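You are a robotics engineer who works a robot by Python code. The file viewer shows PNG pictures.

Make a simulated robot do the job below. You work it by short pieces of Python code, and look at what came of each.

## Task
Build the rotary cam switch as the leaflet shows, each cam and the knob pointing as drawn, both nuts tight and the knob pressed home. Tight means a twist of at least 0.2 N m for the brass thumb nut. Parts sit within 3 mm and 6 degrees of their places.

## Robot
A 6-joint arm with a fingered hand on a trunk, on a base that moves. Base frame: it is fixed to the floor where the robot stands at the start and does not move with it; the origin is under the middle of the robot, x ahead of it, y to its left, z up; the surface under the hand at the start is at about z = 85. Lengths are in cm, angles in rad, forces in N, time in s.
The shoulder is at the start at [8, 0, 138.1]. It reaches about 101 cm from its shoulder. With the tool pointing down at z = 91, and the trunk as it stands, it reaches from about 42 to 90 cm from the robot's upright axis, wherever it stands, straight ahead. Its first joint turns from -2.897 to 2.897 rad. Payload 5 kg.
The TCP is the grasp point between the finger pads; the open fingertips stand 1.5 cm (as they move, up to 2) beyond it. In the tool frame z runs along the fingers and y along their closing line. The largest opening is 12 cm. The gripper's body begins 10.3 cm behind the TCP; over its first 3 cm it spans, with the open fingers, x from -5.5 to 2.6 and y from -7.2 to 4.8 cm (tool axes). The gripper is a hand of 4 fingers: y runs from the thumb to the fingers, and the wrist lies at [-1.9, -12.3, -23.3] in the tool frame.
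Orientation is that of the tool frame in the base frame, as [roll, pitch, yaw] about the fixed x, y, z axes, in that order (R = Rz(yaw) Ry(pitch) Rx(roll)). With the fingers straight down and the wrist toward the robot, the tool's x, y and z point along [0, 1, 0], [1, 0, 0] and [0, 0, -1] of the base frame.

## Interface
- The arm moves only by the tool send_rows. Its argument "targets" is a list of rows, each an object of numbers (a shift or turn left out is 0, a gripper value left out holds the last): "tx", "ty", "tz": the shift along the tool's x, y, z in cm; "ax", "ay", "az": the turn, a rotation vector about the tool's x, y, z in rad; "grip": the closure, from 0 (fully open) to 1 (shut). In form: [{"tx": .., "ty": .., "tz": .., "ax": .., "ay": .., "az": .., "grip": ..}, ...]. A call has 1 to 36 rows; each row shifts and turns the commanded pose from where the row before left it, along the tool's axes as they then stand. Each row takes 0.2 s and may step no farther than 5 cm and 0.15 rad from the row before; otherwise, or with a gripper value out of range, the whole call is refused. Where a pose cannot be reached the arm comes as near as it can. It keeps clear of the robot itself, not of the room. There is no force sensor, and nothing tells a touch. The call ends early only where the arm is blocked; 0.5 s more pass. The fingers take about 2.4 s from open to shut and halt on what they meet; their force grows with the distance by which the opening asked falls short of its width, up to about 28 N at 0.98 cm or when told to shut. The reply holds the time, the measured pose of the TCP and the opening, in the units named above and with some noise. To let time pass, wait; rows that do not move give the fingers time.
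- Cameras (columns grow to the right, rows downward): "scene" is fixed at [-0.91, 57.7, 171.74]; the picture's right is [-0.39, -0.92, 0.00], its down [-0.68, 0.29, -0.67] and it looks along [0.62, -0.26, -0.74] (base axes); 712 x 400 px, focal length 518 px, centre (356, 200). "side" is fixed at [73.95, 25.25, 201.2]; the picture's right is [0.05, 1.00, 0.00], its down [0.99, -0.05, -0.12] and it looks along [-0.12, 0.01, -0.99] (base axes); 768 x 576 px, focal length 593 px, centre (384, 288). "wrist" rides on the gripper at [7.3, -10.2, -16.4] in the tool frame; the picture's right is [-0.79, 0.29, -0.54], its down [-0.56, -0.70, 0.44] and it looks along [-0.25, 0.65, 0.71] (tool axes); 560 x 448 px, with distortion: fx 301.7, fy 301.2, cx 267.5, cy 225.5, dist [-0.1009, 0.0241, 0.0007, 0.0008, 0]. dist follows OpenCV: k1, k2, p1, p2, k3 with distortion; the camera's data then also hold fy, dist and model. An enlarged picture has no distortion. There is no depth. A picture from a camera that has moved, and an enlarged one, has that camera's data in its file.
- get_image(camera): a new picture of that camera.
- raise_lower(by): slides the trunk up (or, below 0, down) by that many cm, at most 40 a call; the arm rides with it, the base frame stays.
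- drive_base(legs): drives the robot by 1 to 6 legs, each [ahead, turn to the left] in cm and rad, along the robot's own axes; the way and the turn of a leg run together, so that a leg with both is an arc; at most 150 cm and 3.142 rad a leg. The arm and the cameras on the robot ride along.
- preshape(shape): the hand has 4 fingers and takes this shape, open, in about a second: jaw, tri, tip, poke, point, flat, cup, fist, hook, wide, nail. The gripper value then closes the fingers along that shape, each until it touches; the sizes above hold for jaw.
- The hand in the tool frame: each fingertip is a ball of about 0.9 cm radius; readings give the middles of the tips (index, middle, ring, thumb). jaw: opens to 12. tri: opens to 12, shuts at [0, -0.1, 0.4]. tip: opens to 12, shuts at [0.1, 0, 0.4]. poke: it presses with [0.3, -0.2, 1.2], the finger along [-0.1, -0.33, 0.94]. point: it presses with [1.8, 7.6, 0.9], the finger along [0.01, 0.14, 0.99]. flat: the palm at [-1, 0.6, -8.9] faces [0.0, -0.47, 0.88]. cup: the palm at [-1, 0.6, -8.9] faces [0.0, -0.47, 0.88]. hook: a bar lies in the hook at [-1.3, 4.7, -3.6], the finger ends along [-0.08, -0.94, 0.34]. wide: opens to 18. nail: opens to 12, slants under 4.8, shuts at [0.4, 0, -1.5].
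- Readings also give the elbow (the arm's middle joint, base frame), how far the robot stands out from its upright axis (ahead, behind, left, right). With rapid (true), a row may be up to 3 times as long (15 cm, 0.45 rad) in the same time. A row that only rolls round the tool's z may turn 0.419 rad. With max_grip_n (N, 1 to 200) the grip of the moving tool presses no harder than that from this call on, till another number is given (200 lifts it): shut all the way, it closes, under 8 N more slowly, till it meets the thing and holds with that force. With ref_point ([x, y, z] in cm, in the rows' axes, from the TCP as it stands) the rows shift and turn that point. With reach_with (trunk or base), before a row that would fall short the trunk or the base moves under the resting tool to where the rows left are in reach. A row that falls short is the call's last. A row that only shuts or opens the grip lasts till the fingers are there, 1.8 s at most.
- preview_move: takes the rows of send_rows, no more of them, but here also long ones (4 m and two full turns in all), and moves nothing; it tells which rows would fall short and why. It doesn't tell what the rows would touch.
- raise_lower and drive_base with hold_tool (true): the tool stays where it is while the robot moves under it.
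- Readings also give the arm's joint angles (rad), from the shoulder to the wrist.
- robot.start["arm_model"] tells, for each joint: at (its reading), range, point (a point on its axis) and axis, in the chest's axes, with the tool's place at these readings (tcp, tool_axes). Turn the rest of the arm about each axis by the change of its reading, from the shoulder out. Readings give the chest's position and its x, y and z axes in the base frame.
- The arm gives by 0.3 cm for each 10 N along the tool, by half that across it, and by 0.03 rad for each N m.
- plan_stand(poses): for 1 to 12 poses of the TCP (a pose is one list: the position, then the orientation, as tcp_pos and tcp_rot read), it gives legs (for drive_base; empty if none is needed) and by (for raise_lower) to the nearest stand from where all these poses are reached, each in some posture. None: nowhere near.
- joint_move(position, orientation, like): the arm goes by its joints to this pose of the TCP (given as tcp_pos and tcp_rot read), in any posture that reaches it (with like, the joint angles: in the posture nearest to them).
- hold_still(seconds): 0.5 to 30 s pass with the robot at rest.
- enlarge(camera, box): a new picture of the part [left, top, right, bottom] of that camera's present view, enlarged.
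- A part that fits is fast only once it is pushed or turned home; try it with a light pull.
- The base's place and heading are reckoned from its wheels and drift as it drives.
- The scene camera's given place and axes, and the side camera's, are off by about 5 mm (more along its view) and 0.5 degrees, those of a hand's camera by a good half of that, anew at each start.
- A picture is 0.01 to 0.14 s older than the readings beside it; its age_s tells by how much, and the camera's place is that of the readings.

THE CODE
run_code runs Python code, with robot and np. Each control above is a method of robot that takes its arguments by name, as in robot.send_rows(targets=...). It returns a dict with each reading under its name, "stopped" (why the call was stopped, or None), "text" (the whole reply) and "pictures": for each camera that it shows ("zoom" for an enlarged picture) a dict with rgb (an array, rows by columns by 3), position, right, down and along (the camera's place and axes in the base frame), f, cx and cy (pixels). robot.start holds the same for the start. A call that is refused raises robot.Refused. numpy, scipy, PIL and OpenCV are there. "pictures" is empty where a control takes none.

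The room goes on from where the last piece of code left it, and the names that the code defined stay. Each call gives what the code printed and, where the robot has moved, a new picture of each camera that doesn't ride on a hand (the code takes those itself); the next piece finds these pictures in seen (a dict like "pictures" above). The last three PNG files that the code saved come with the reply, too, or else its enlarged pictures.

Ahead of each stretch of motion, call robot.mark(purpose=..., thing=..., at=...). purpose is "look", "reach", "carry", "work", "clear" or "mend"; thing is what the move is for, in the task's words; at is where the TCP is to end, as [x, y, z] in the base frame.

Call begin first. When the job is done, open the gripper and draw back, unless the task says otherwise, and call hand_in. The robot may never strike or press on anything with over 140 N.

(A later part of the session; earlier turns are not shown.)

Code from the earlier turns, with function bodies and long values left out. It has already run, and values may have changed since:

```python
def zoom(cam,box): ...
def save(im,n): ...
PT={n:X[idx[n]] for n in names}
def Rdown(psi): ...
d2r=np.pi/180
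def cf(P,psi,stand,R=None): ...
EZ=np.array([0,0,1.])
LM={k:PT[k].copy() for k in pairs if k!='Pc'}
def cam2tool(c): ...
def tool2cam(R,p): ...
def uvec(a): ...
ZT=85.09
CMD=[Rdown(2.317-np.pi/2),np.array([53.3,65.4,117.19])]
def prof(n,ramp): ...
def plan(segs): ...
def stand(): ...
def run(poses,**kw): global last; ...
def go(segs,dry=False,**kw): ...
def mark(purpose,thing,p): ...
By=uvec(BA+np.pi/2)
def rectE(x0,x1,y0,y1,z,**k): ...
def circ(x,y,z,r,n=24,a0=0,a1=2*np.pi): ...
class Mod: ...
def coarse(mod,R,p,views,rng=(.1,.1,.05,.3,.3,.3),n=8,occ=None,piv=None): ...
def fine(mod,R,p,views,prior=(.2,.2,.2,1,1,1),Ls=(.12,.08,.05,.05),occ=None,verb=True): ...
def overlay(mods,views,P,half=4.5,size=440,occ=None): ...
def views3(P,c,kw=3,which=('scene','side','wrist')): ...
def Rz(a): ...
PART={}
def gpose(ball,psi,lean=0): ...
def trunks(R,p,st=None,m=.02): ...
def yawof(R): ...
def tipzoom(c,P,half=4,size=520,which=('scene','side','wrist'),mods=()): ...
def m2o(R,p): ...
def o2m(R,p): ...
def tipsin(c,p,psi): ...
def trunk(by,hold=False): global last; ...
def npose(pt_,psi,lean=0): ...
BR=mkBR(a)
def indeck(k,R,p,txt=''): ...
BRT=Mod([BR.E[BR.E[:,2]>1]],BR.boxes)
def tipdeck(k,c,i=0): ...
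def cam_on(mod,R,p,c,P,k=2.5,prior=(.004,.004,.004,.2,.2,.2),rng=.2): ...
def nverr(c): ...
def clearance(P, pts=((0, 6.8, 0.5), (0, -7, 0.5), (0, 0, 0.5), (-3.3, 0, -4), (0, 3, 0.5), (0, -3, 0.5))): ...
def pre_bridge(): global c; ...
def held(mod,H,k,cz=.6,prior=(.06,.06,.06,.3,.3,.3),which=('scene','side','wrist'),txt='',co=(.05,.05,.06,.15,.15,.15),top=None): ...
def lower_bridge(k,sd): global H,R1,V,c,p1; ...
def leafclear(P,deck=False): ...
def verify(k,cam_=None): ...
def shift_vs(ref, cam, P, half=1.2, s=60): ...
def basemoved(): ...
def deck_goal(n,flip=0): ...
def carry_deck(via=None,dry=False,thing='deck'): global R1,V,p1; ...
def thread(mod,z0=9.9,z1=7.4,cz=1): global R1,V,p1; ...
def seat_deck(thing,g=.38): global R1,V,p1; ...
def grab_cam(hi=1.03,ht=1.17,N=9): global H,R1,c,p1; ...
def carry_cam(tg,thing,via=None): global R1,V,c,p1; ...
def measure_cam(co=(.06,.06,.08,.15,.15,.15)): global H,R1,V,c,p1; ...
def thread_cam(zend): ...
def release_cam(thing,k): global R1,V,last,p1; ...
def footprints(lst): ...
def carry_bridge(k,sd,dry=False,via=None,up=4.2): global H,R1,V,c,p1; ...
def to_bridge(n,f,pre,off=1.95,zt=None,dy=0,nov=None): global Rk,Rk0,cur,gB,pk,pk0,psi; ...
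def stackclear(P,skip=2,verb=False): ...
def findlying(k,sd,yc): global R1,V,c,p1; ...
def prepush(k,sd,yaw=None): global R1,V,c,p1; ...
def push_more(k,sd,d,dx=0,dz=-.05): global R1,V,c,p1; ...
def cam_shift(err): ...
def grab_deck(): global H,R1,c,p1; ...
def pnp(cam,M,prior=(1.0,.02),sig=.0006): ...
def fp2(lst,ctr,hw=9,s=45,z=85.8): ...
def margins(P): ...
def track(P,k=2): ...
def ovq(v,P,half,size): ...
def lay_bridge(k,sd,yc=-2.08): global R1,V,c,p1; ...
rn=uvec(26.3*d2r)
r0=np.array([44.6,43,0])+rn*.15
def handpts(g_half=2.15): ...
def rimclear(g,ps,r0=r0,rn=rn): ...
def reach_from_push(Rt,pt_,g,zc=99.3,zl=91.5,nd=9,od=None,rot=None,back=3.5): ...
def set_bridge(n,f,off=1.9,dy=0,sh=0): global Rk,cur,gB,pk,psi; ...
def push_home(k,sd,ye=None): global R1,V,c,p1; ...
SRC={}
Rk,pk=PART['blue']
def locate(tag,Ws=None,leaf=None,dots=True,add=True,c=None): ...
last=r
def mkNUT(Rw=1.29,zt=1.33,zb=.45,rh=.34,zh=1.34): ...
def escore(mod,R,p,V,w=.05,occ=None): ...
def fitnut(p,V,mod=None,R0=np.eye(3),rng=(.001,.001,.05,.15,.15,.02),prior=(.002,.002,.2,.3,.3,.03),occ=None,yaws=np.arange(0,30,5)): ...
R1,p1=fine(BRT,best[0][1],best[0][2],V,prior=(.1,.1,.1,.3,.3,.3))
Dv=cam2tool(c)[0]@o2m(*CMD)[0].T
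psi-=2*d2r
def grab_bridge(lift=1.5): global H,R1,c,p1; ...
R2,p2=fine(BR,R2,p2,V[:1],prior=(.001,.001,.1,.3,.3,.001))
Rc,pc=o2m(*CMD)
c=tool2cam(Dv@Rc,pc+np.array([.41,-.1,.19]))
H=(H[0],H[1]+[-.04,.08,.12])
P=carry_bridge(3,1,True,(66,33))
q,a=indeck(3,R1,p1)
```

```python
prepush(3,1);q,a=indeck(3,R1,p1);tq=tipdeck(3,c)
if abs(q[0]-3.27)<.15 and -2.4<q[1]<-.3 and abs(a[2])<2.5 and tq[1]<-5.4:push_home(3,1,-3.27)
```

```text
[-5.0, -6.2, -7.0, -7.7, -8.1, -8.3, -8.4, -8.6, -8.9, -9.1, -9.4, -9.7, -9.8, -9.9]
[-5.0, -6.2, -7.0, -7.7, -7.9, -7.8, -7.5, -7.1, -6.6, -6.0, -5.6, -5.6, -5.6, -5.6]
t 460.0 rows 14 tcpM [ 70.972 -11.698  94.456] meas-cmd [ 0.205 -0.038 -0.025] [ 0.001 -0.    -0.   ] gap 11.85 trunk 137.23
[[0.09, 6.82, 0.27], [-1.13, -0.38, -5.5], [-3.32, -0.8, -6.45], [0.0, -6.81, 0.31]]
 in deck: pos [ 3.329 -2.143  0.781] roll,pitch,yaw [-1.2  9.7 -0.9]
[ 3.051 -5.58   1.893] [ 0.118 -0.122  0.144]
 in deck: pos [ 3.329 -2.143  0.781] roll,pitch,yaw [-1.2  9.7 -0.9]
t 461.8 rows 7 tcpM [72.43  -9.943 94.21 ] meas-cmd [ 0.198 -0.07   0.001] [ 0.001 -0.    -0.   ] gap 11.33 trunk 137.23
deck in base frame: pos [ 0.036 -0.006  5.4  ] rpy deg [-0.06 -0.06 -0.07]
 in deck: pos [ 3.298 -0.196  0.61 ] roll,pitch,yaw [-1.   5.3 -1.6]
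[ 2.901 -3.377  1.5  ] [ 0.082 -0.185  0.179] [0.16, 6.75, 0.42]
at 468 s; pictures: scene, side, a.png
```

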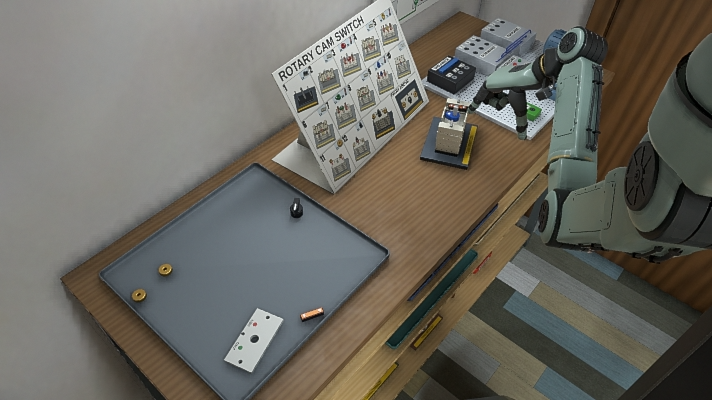

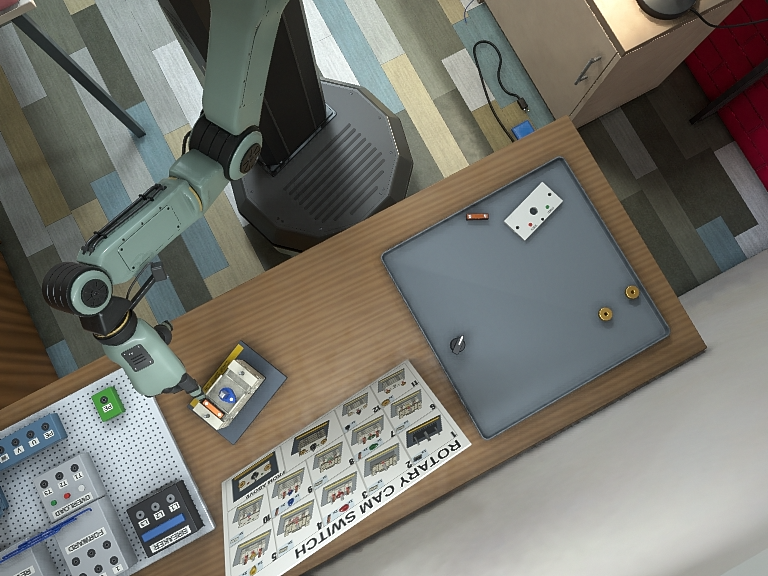

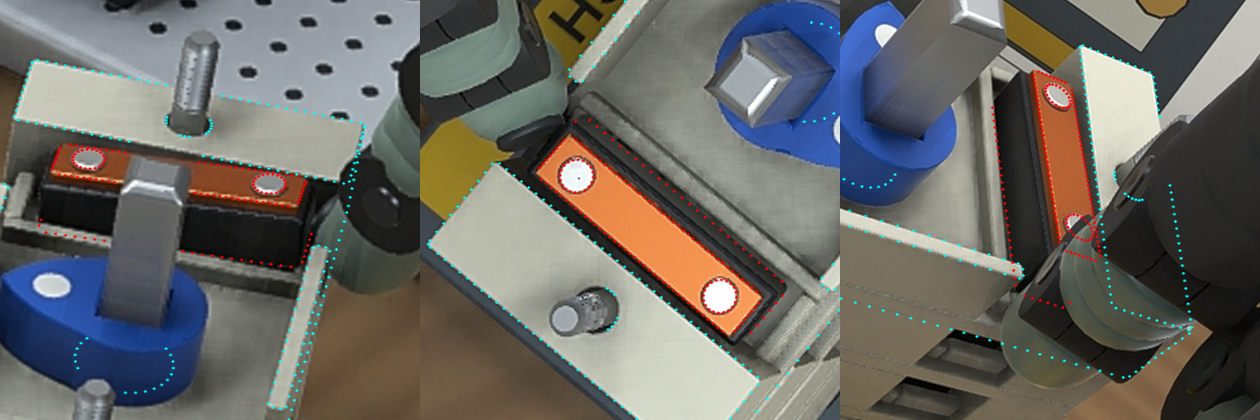

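```python
push_more(3,1,.26,.04,.08)
```

```text
t 470.8 rows 1 tcpM [72.53  -9.952 94.38 ] meas-cmd [ 0.095 -0.247  0.092] [ 0.001 -0.    -0.   ] gap 11.32 trunk 137.23
 in deck: pos [3.307 0.071 0.401] roll,pitch,yaw [-1.1  0.2 -1.5]
[ 2.939 -3.15   1.586] [ 0.041 -0.172  0.188] [0.16, 6.75, 0.42]
at 474 s; pictures: scene, side, a.png
```

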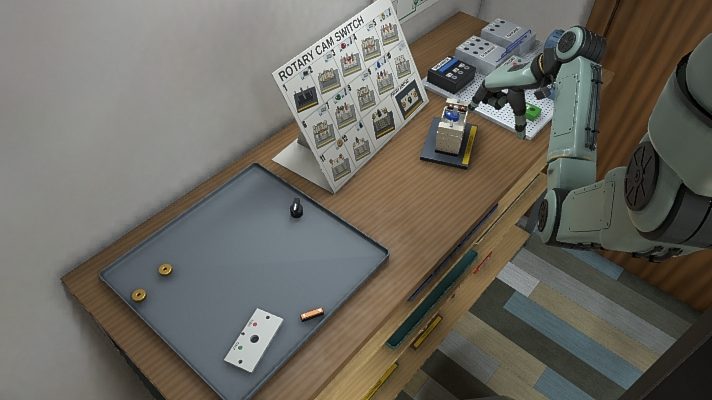

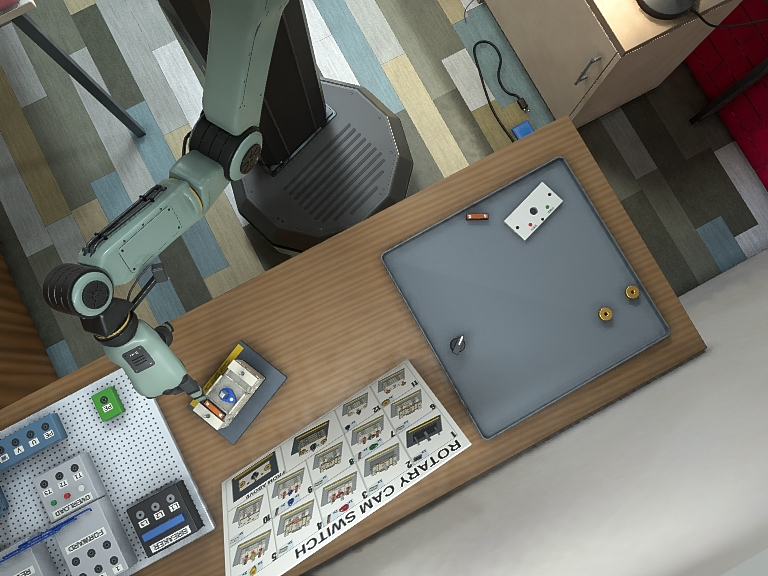

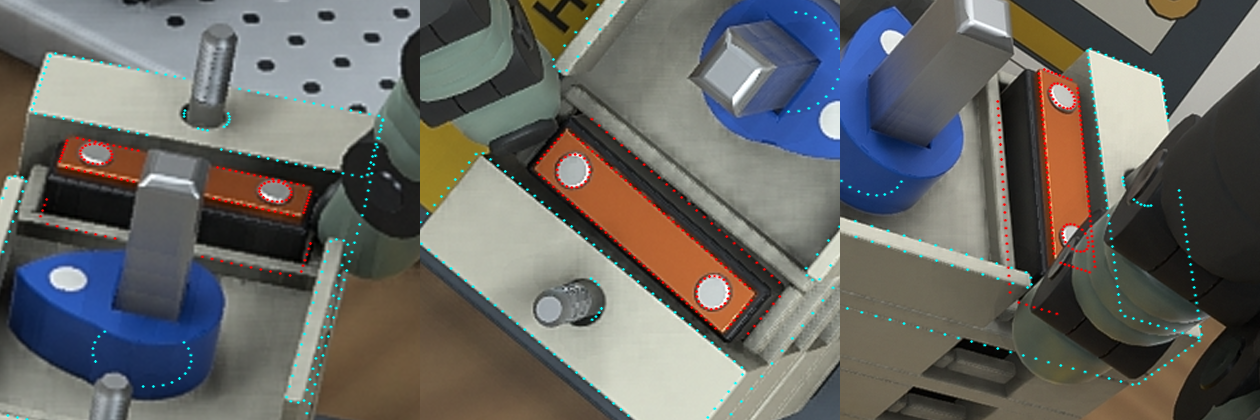

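```python
rs=uvec(116.3*d2r)
def sd2p(s,d,z):return np.array([r0[0],r0[1],ZT+z])+rs*s+rn*d
Rb,pb=PART['B1'];print((pb-r0)[:2]@rs[:2],(pb-r0)[:2]@rn[:2])
cur='B1';psi=119*d2r;Rn=Rdown(psi);ti=np.array([.05,6.75,.38]);b0=sd2p(3.68,1.72,1.36);pn=b0-Rn@ti
print(pn,trunks(Rn,pn),trunks(Rn,pn+EZ*4))
for ps in(95,104,116,128):print(ps,trunks(*npose(sd2p(0,5.3,0),ps*d2r)),trunks(*npose(sd2p(0,5.3,5),ps*d2r)))
segs=reach_from_push(Rn,pn+EZ*2,0,zc=95.5,zl=91,back=3.5)
P=go(segs,dry=True);print(stackclear(P,verb=True),leafclear(P),track(P,1),margins(P))
save(np.zeros((8,8,3),'u1'),'a.png')
```

```text
1.4776268227160714 2.55181303364684
[47.962 41.248 86.83 ] (139, 156) (143, 156)
95 (125, 156) (130, 156)
104 (128, 156) (133, 156)
116 (132, 156) (137, 156)
128 (137, 156) (142, 156)
rows 22 margin,elbow (np.float64(-0.11666404487173354), np.float64(97.766569787922)) max step 3.950341393175546 0.10947741826648094
[np.float64(1.9), np.float64(1.9), np.float64(1.1), np.float64(-0.2), np.float64(2.9), np.float64(7.1), np.float64(9.1), np.float64(11.9), np.float64(15.1), np.float64(17.9), np.float64(20.5), np.float64(23.4), np.float64(26.2), np.float64(29.2), np.float64(32.3), np.float64(35.3), np.float64(37.4), np.float64(38.8), np.float64(39.2), np.float64(39.2)]
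-0.2 15.9 [[72.1, -10.1, 94.3], [71.3, -11.0, 94.3], [70.2, -11.6, 94.4], [69.1, -10.9, 94.9], [67.9, -8.9, 95.3], [66.6, -5.9, 95.5], [65.2, -2.2, 95.5], [63.7, 1.4, 95.5], [62.3, 5.0, 95.5], [60.9, 8.6, 95.4], [59.4, 12.3, 94.9], [58.0, 15.9, 94.3], [56.6, 19.5, 93.6], [55.1, 23.1, 92.9], [53.7, 26.8, 92.2], [52.3, 30.4, 91.6], [50.8, 34.0, 91.1], [49.6, 37.2, 91.0], [48.7, 39.4, 90.7], [48.1, 40.8, 89.9], [48.0, 41.2, 89.1], [48.0, 41.2, 88.8]] [0.29, 0.28, 0.25, 0.21, 0.16, 0.1, 0.05, -0.0, -0.04, -0.08, -0.1, -0.11, -0.12, -0.12, -0.11, -0.1, -0.09, -0.09, -0.08, -0.06, -0.05, -0.04]
at 474 s; pictures: a.png
```

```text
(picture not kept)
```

```python
Rc,pc=o2m(*CMD);mark('clear','contact bridge',pc-By*3+EZ*7.8)
go([dict(R=Rc,p=pc-By*3,n=4,ramp=1.5)]);trunk(7.8)
Rc,pc=o2m(*CMD);pe=pn+EZ*2
segs=[dict(R=Rc,p=[*pe[:2],pc[2]],ramp=4,n=18),dict(R=Rc,p=[*pe[:2],91],ov=15,n=12),dict(R=Rn,p=[*pe[:2],91],ov=14,n=16),dict(R=Rn,p=pe,ov=3,n=4)]
P=go(segs,dry=True);print(stackclear(P,0),leafclear(P),track(P),margins(P))
if min(margins(P))>0 and stackclear(P,0)>1.5:
    mark('reach','contact bridge',pn);go(segs)
    c=locate('B1push');print(last['fingertips'])
    save(tipzoom(c,b0+EZ*1,half=5,size=560,mods=[(BR,Rb,pb)],which=('scene','wrist')),'a.png')
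else:save(np.zeros((8,8,3),'u1'),'a.png')
```

```text
t 476.2 rows 4 tcpM [ 70.607 -12.043  94.195] meas-cmd [ 0.141 -0.076 -0.094] [ 0.002 -0.002 -0.   ] gap 11.32 trunk 137.23
t 478.2 trunk [10.18, 8.4, 144.87] meas-cmd [ 0.181 -0.226 -0.144] [ 0.003 -0.001 -0.002] None
rows 21 margin,elbow (np.float64(0.1094968079033749), np.float64(104.13523505015706)) max step 4.282118106839548 0.12164157585164558
4.5 15.3 [[70.3, -11.5, 102.1], [68.7, -7.7, 102.1], [65.6, -0.6, 101.2], [62.4, 7.0, 98.9], [59.2, 14.6, 96.6], [56.0, 22.2, 94.2], [52.8, 29.8, 91.9], [49.8, 37.0, 91.0], [48.2, 40.8, 91.0], [48.0, 41.2, 89.9], [48.0, 41.2, 88.8]] [0.26, 0.24, 0.23, 0.21, 0.21, 0.21, 0.2, 0.19, 0.19, 0.2, 0.21, 0.22, 0.24, 0.25, 0.24, 0.21, 0.17, 0.13, 0.11, 0.12, 0.12]
t 483.0 rows 21 tcpM [48.369 41.107 88.971] meas-cmd [ 0.404 -0.147  0.141] [-0.    -0.002 -0.003] gap 11.32 trunk 144.87
B1push 2 err px 0.08 tool(vision)-cmd [0.347 0.079 0.124] [ 0.001 -0.001 -0.004]
[[0.16, 6.75, 0.42], [-1.13, -0.38, -5.5], [-3.32, -0.8, -6.45], [0.0, -7.0, 0.13]]
at 489 s; pictures: scene, side, a.png
```

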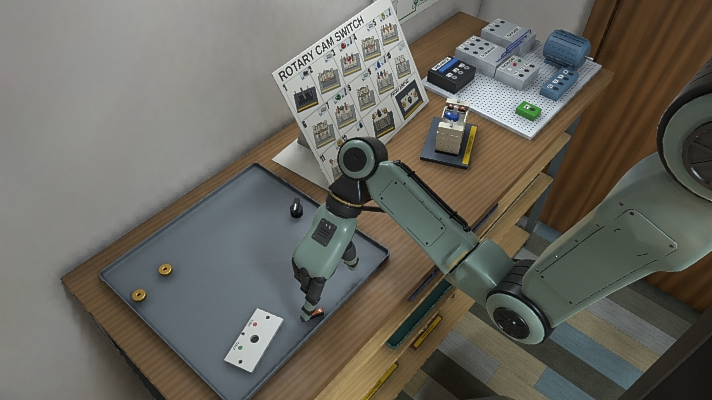

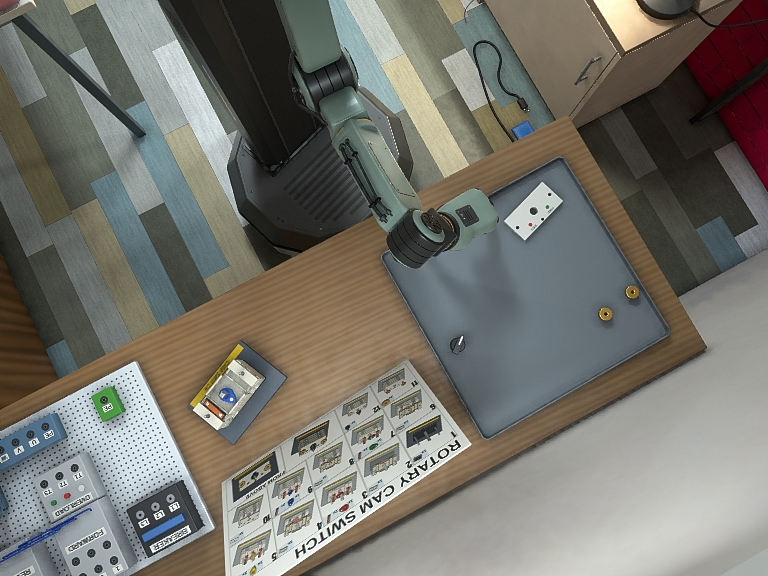

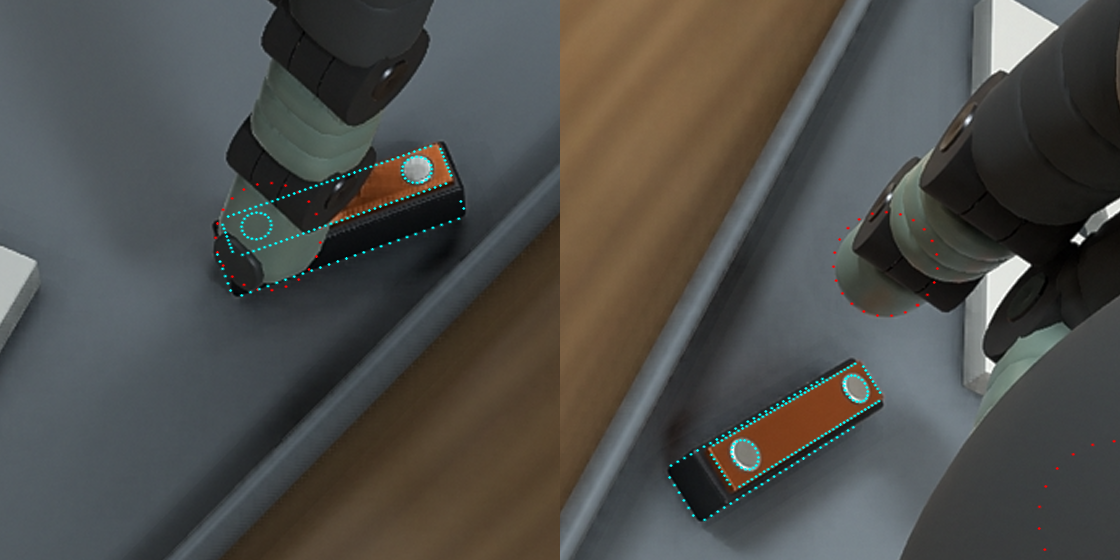

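```python
err=nverr(c);ti=np.array(last['fingertips'][0]);Dv=cam2tool(c)[0]@o2m(*CMD)[0].T
cor=np.array([.2,1.9]);rel=np.array([3.68,1.72])-cor
def tipat(s,d,z):return sd2p(s,d,z)-Rn@ti-err
mark('work','contact bridge',tipat(1.4,5.1,1.14))
P=plan([dict(R=Rn,p=tipat(3.68,1.72,1.14),v=1.2,ramp=1.5)])
for f in prof(8,1.5)[1:]:
    a=f*72*d2r;q=cor+np.array([[np.cos(a),-np.sin(a)],[np.sin(a),np.cos(a)]])@rel;P.append((*m2o(Rn,tipat(*q,1.14)),0.))
print(margins(P));run(P)
Rc,pc=o2m(*CMD);gB=sd2p(-.09,5.2,0);psi=111*d2r;Rt,pt_=npose(gB+EZ*2.2,psi);mark('reach','contact bridge',npose(gB,psi)[1])
go([dict(R=Rc,p=pc+rs*.4+EZ*2.0,n=3,ramp=1.2),dict(R=Rt,p=pt_-err,g=.81,ov=1,n=8,ramp=2.5)],max_grip_n=20)
Rc,pc=o2m(*CMD);c=tool2cam(Dv@Rc,pc+err)
V=views3(sd2p(0,3.4,.6),c,4,('scene','wrist'));best=[]
for a in range(60,125,10):
    ax=np.array([np.cos(a*d2r),np.sin(a*d2r)]);R2,p2=coarse(BRT,Rz((116.3-a)*d2r),sd2p(*(cor+1.45*ax),0),V,rng=(.001,.001,.1,.4,.4,.001),n=3);best.append((escore(BRT,R2,p2,V),R2,p2))
print([round(b[0]) for b in best]);_,R2,p2=max(best,key=lambda b:b[0]);R2,p2=fine(BR,R2,p2,V[:1],prior=(.001,.001,.1,.3,.3,.001));print(p2,yawof(R2)/d2r,(p2-r0)[:2]@rs[:2],(p2-r0)[:2]@rn[:2])
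save(tipzoom(c,p2+EZ*1,half=5.5,size=560,mods=[(BR,R2,p2)],which=('scene','wrist')),'a.png')
```

```text
[0.13, 0.15, 0.17, 0.17, 0.17, 0.18, 0.18, 0.18, 0.18, 0.17, 0.17, 0.17]
t 492.3 rows 12 tcpM [52.096 40.565 86.517] meas-cmd [ 0.313 -0.181 -0.009] [-0.    -0.002 -0.005] gap 11.32 trunk 144.93
t 495.1 rows 10 tcpM [49.773 45.29  86.666] meas-cmd [ 0.402 -0.034 -0.05 ] [-0.003  0.001  0.   ] gap 3.33 trunk 144.93
[2341, 2344, 2345, 2345, 2343, 2340, 2331]
fit n [156] med 0.44 sd [0.001 0.001 0.003 0.005 0.004 0.001]
[48.549 44.645 85.09 ] 33.67313893361228 -0.27529805766132476 4.1189005257236
at 495 s; pictures: scene, side, a.png
```

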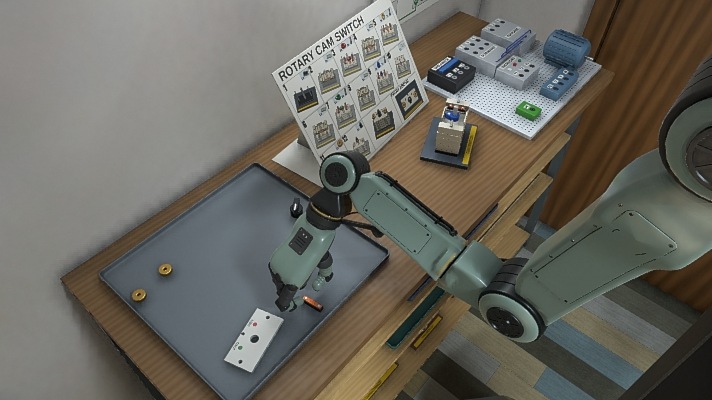

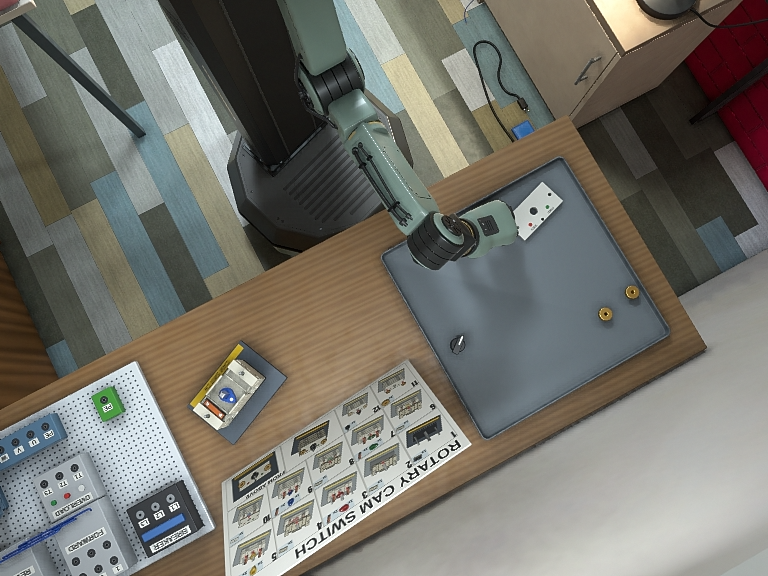

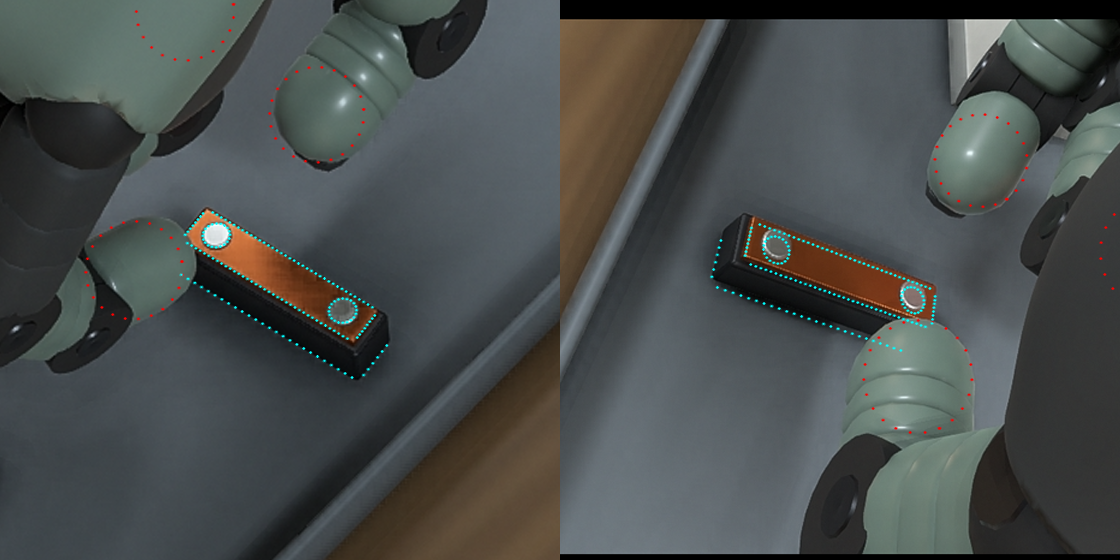

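```python
PART['B1']=(R2,p2);print(LM['B1a'])
for k_,sg in(('B1a',-1),('B1b',1)):LM.pop(k_,None)
c=cam_on(BR,R2,p2,c,p2+EZ,k=4,prior=(.002,.002,.003,.2,.2,.003),rng=.1);print(nverr(c),err)
set_bridge('B1',1,1.88,-2,0);print(psi/d2r,rimclear(gB,psi))
Rc,pc=o2m(*CMD);e_=nverr(c);c=tool2cam(Dv@Rc,pc+np.array([e_[0],e_[1],e_[2]]))
Rg,pg=npose(gB-EZ*.03,psi);print(cf(m2o(Rg,pg)[1],0,stand(),m2o(Rg,pg)[0])['ok'])
save(tipzoom(c,p2+EZ*1,half=5.5,size=560,mods=[(BR,R2,p2)],which=('scene','wrist')),'a.png')
```

```text
[46.334 44.021 86.355]
[0.414 0.061 0.024] [0.347 0.079 0.124]
121.67313893361226 (np.float64(3.9860718806732005), np.float64(5.441275378632571))
0.2630501344774374
at 495 s; pictures: a.png
```

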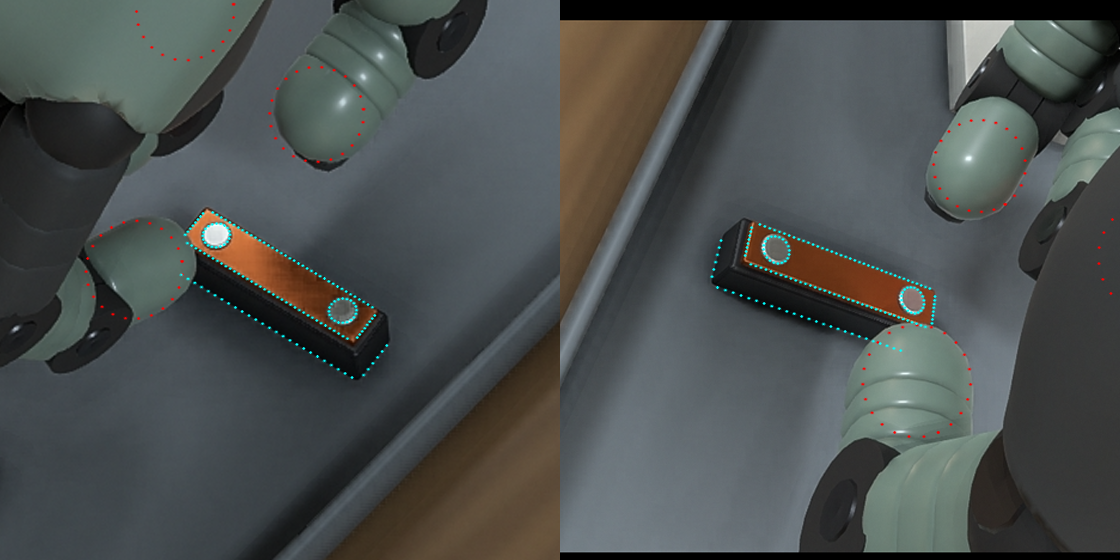

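```python
c=tool2cam(Dv@Rc,pc+np.array([.39,.06,.05]))
grab_bridge()
P=carry_bridge(3,-1,True);print(track(P),margins(P))
```

```text
t 496.7 rows 5 tcpM [50.5   45.697 84.433] meas-cmd [ 0.518 -0.096 -0.127] [-0.002  0.    -0.008] gap 2.32 trunk 144.93
t 498.0 rows 1 tcpM [50.51  45.687 84.423] meas-cmd [ 0.528 -0.106 -0.137] [-0.002  0.    -0.01 ] gap 0.76 trunk 144.93
[[0.66, 1.12, -1.54], [-1.06, -0.5, -5.96], [-3.28, -0.75, -6.88], [0.37, -1.61, -1.71]]
t 499.1 rows 3 tcpM [50.328 45.741 86.036] meas-cmd [ 0.348 -0.049 -0.024] [-0.002  0.    -0.01 ] gap 0.52 trunk 144.93
[[0.63, 1.08, -1.38], [-1.09, -0.37, -6.68], [-3.26, -0.76, -7.57], [0.37, -1.61, -1.71]]
fit n [137] med 0.13 sd [0.006 0.007 0.005 0.008 0.025 0.034]
[ 0.118 -0.323  1.52 ] [-0.327  0.628  1.159] H [ 2.246 -0.411 -0.503] [-0.318 -0.558 -3.391]
rows 33 margin,elbow (np.float64(0.1577777612906881), np.float64(104.46014731168846)) max step 2.3429139444879343 0.12083537445450035
posts 1.63 leaf 14.1 [[-21.7, 3.9, 10.6], [-17.2, 2.5, 11.0], [-12.6, 1.0, 11.0], [-7.9, -0.6, 11.0], [-4.3, -1.9, 10.9], [-3.1, -2.4, 10.0], [-3.1, -2.4, 8.1]]
[[50.0, 45.8, 86.4], [50.1, 45.5, 88.9], [51.1, 43.4, 90.4], [52.9, 39.5, 91.1], [54.8, 35.4, 92.1], [56.7, 31.2, 93.0], [58.7, 27.0, 94.0], [60.6, 22.8, 95.0], [62.5, 18.7, 96.0], [64.4, 14.5, 96.9], [66.4, 10.3, 97.7], [68.3, 6.2, 97.8], [70.2, 2.0, 97.8], [72.0, -1.9, 97.8], [73.0, -4.0, 97.5], [73.1, -4.3, 95.7], [73.1, -4.3, 94.7]] [0.22, 0.2, 0.17, 0.16, 0.17, 0.18, 0.2, 0.22, 0.24, 0.26, 0.28, 0.3, 0.32, 0.34, 0.36, 0.37, 0.39, 0.4, 0.4, 0.41, 0.42, 0.43, 0.44, 0.44, 0.44, 0.44, 0.44, 0.44, 0.44, 0.46, 0.48, 0.5, 0.51]
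at 499 s; pictures: scene, side, a.png
```

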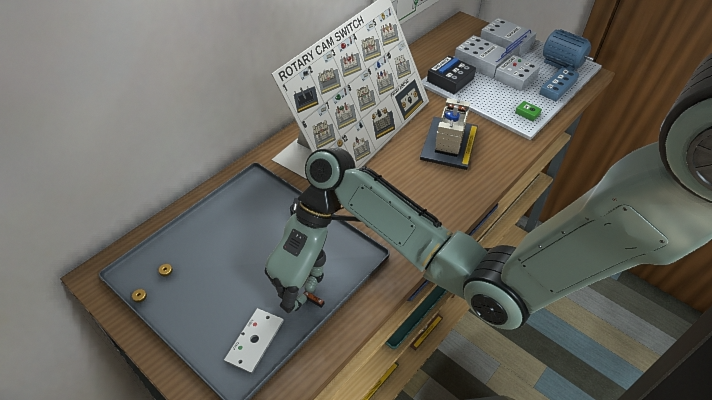

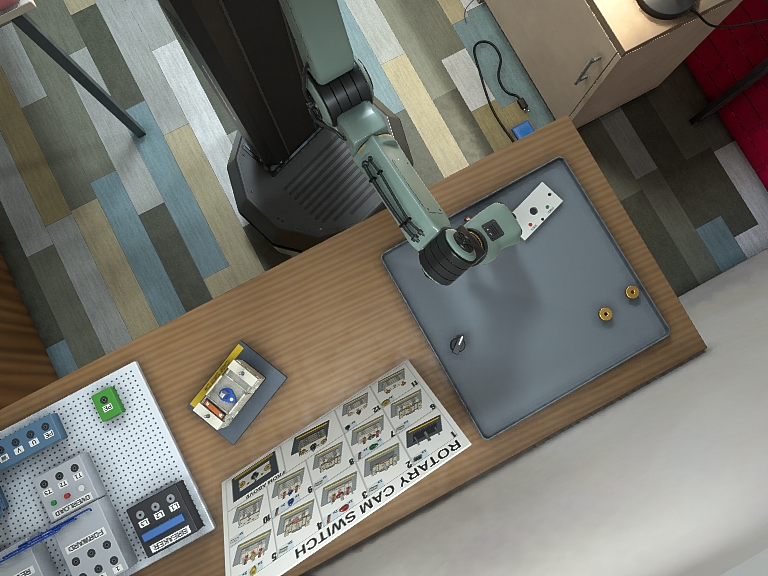

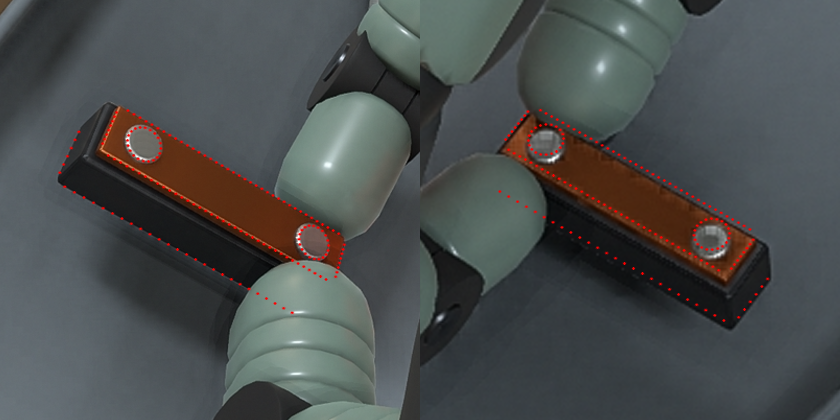

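```python
H=(H[0],H[1]+[-.03,.05,.08]);carry_bridge(3,-1)
```

```text
rows 33 margin,elbow (np.float64(0.15779674471076377), np.float64(104.45967077807364)) max step 2.340448507850933 0.12083537445450035
posts 1.62 leaf 14.1 [[-21.7, 4.0, 10.6], [-17.1, 2.5, 10.9], [-12.5, 1.0, 10.9], [-7.9, -0.6, 10.9], [-4.3, -1.9, 10.9], [-3.1, -2.4, 9.9], [-3.1, -2.4, 8.1]]
t 506.1 rows 33 tcpM [73.352 -4.379 94.723] meas-cmd [ 0.253 -0.189 -0.026] [ 0.004  0.003 -0.005] gap 0.5 trunk 144.93
[[0.63, 1.08, -1.38], [-1.09, -0.37, -6.68], [-3.26, -0.76, -7.57], [0.22, -1.5, -1.7]]
 in deck: pos [-2.991 -2.477  2.533] roll,pitch,yaw [ 0.9  7.6 -0.7]
  verr [ 0.065 -0.148  0.16 ] slip [-0.001  0.03   0.076] [ 0.462  0.499 -0.007]
at 506 s; pictures: scene, side, a.png
```

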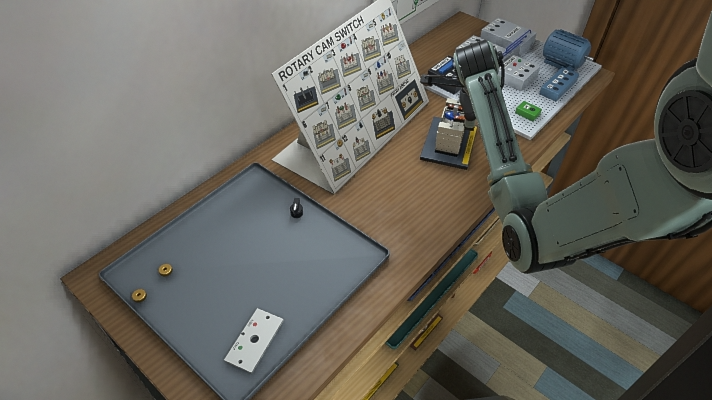

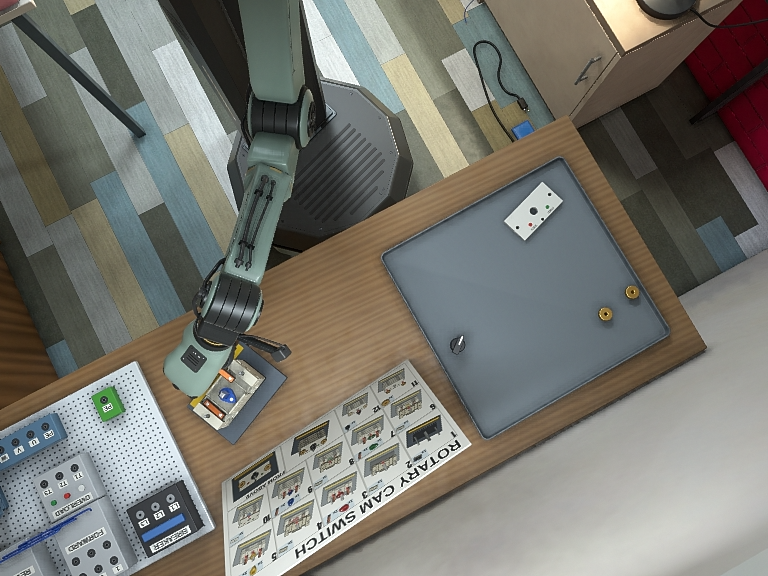

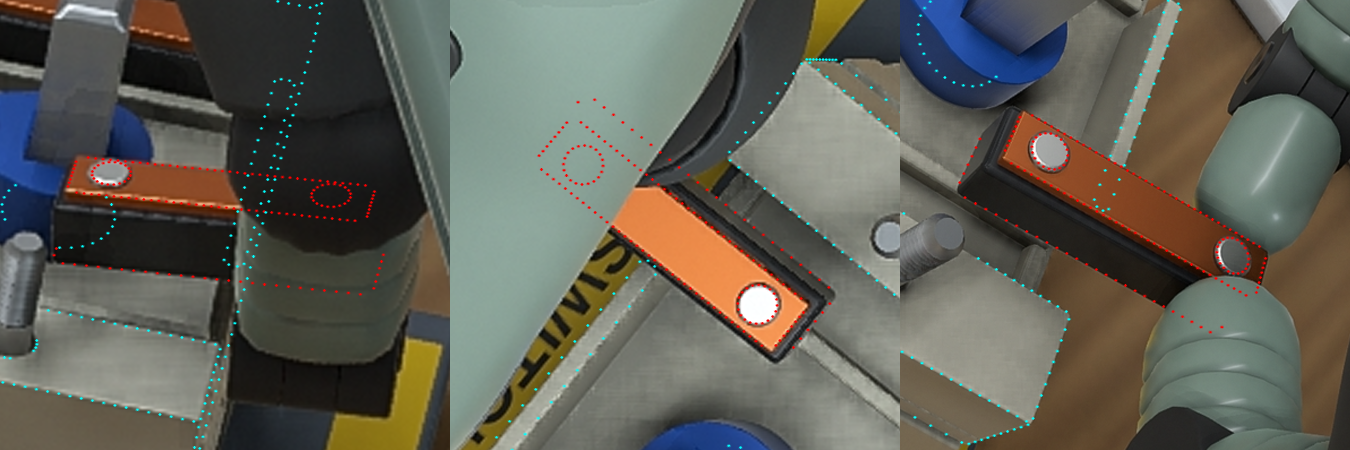

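```python
lower_bridge(3,-1);q,a=indeck(3,R1,p1)
if abs(q[0]+3.27)<.16 and abs(q[2]-1.17)<.15 and abs(a[2])<2.5 and abs(a[0])<4:lay_bridge(3,-1,-2.07)
```

```text
t 507.6 rows 5 tcpM [73.268 -4.107 93.261] meas-cmd [ 0.204 -0.248 -0.122] [ 0.007  0.001 -0.005] gap 0.5 trunk 144.93
 in deck: pos [-3.228 -2.245  1.167] roll,pitch,yaw [ 0.5  7.3 -0.1]
  verr [ 0.11  -0.17   0.153] slip [-0.003 -0.006  0.001] [ 0.476  0.007 -0.202]
 in deck: pos [-3.228 -2.245  1.167] roll,pitch,yaw [ 0.5  7.3 -0.1]
deck in base frame: pos [0.04  0.019 5.413] rpy deg [-0.17 -0.03  0.27]
 in deck: pos [-3.245 -2.25   1.155] roll,pitch,yaw [ 0.5  7.3 -0.5]
t 508.2 rows 2 tcpM [73.496 -3.922 93.061] meas-cmd [ 0.319 -0.208  0.054] [ 0.005  0.004 -0.004] gap 0.5 trunk 144.93
t 509.6 rows 1 tcpM [73.526 -3.912 93.071] meas-cmd [ 0.349 -0.198  0.064] [ 0.005  0.004 -0.004] gap 2.29 trunk 144.93
deck in base frame: pos [0.041 0.045 5.404] rpy deg [-0.01 -0.03  0.13]
scan y -2.07
 in deck: pos [-3.192 -2.113  0.785] roll,pitch,yaw [-1.3  9.9 -0.4]
at 510 s; pictures: scene, side, a.png
```

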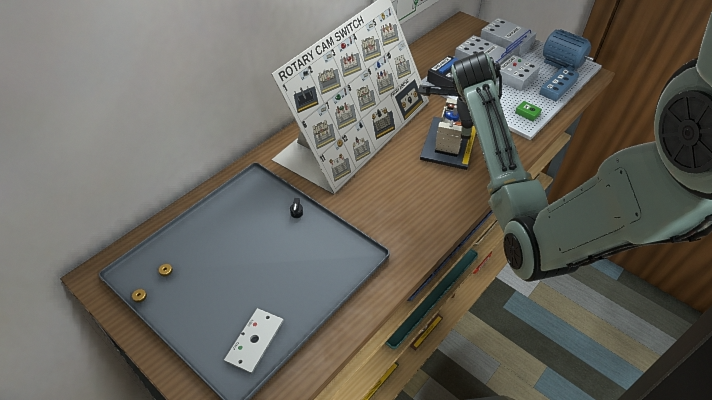

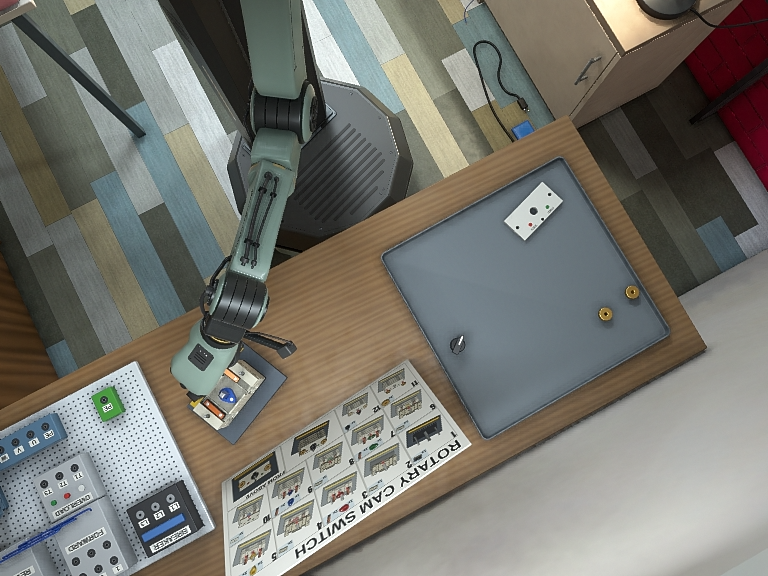

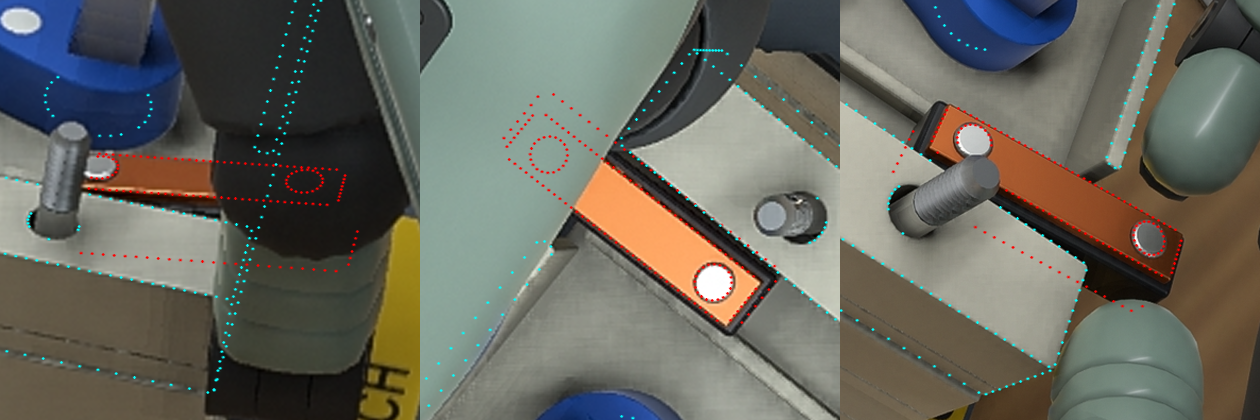

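```python
exec(SRC['prepush'].replace('-5.95','-6.4'))
prepush(3,-1);q,a=indeck(3,R1,p1);tq=tipdeck(3,c)
if abs(q[0]+3.27)<.15 and -2.4<q[1]<-.3 and abs(a[2])<2.5 and tq[1]<-5.4:push_home(3,-1)
```

```text
[-5.0, -6.2, -7.0, -7.7, -8.1, -8.3, -8.5, -8.7, -9.0, -9.2, -9.5, -9.8, -10.1, -10.5, -10.7, -10.8]
[-5.0, -6.2, -7.0, -7.7, -7.9, -7.8, -7.5, -7.1, -6.6, -6.0, -5.7, -5.7, -5.8, -5.9, -6.1, -6.2]
t 513.3 rows 16 tcpM [66.946 -9.751 94.378] meas-cmd [ 0.143 -0.165 -0.072] [ 0.002 -0.002  0.002] gap 11.83 trunk 144.93
[[0.01, 6.81, 0.31], [-1.11, -0.37, -5.65], [-3.32, -0.79, -6.63], [0.06, -6.96, 0.21]]
 in deck: pos [-3.198 -2.084  0.78 ] roll,pitch,yaw [-0.8  9.6 -0.2]
[-3.061 -6.221  1.825] [ 0.132 -0.196  0.152]
 in deck: pos [-3.198 -2.084  0.78 ] roll,pitch,yaw [-0.8  9.6 -0.2]
t 514.9 rows 7 tcpM [69.006 -7.377 94.374] meas-cmd [ 0.105 -0.167 -0.001] [ 0.001 -0.001 -0.   ] gap 11.79 trunk 144.93
deck in base frame: pos [0.042 0.048 5.403] rpy deg [0.04 0.01 0.11]
 in deck: pos [-3.251  0.001  0.426] roll,pitch,yaw [ 0.1  0.2 -1. ]
[-3.045 -3.093  1.554] [ 0.151 -0.19   0.121] [0.04, 6.75, 0.49]
at 515 s; pictures: scene, side, a.png
```

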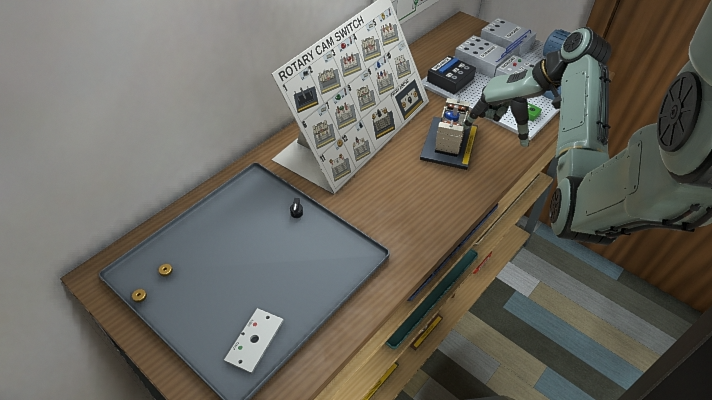

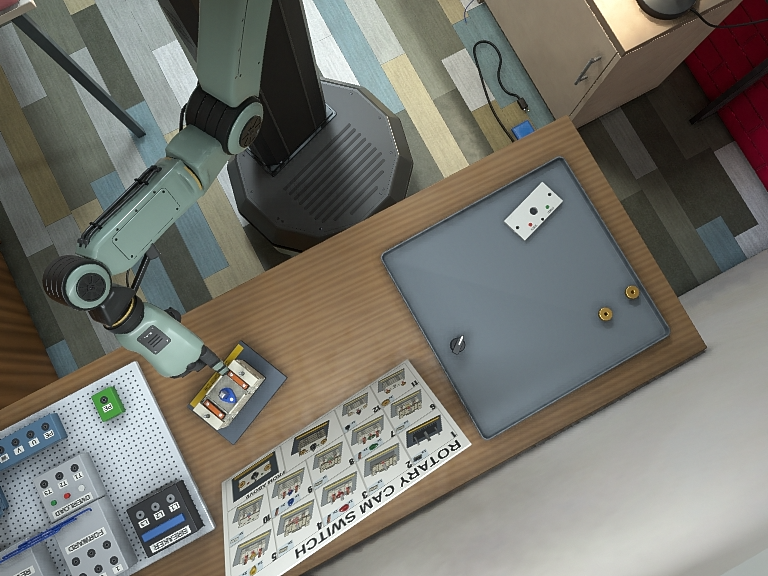

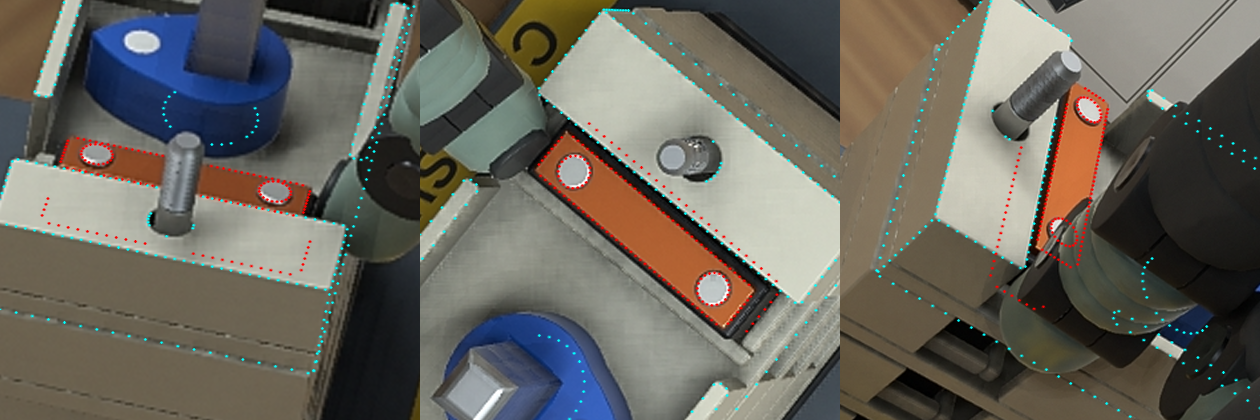

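```python
print({k:PT[k].round(2) for k in('Pa','Pb','Pc','Pg','Pk','Pr')})
pP=(PT['Pa']+PT['Pb'])/2;pP[2]=ZT;RP=Rz(np.arctan2(*(PT['Pb']-PT['Pa'])[[1,0]]))
print([(RP.T@(PT[k]-pP)).round(2) for k in('Pg','Pk','Pr','Pc')])
def mkPL(h=.78,rh=.375,rc=.75):
    loc=[RP.T@(PT[k]-pP) for k in('Pg','Pk','Pr')]
    return Mod([rectE(-5.6,5.6,-2.8,2.8,h-.04,step=.2),rectE(-5.6,5.6,-2.8,2.8,.04,step=.25),circ(-4.7,0,h,rh,20),circ(4.7,0,h,rh,20),circ(0,0,h,rc,30)]+[circ(q[0],q[1],h+.02,r_,16) for q,r_ in zip(loc,(.38,.3,.38))],[(-5.58,5.58,-2.78,2.78,0,h-.03)])
PLATE=mkPL(.8);V=views3(pP+EZ*.5,None,3,('scene','side'))
RP2,pP2=fine(PLATE,RP,pP,V,prior=(.002,.002,.05,.2,.2,.1));print(pP2-pP,yawof(RP2)/d2r)
save(overlay([(PLATE,RP2,pP2)],V,pP+EZ*.5,6.5,760),'a.png')
print(trunks(*gpose(pP+EZ*.9,-47*d2r)),trunks(*gpose(pP+EZ*8,-47*d2r)))
z=zoom('scene',[270,0,435,195]);save(z['rgb'],'b.png')
```

```text
{'Pa': array([42.55, 60.21, 85.9 ]), 'Pb': array([48.95, 53.32, 85.88]), 'Pc': array([45.76, 56.76, 85.9 ]), 'Pg': array([45.08, 59.55, 85.94]), 'Pk': array([47.52, 58.41, 85.91]), 'Pr': array([48.48, 55.9 , 85.9 ])}
[array([-2.5 ,  1.41,  0.85]), array([-0.  ,  2.42,  0.82]), array([2.49, 1.41, 0.81]), array([0.  , 0.  , 0.81])]
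fit n [316, 370] med 0.23 sd [0.001 0.001 0.    0.002 0.002 0.004]
[-0.002 -0.007  0.027] -47.075252051218264
(144, 156) (151, 156)
at 515 s; pictures: a.png, b.png
```

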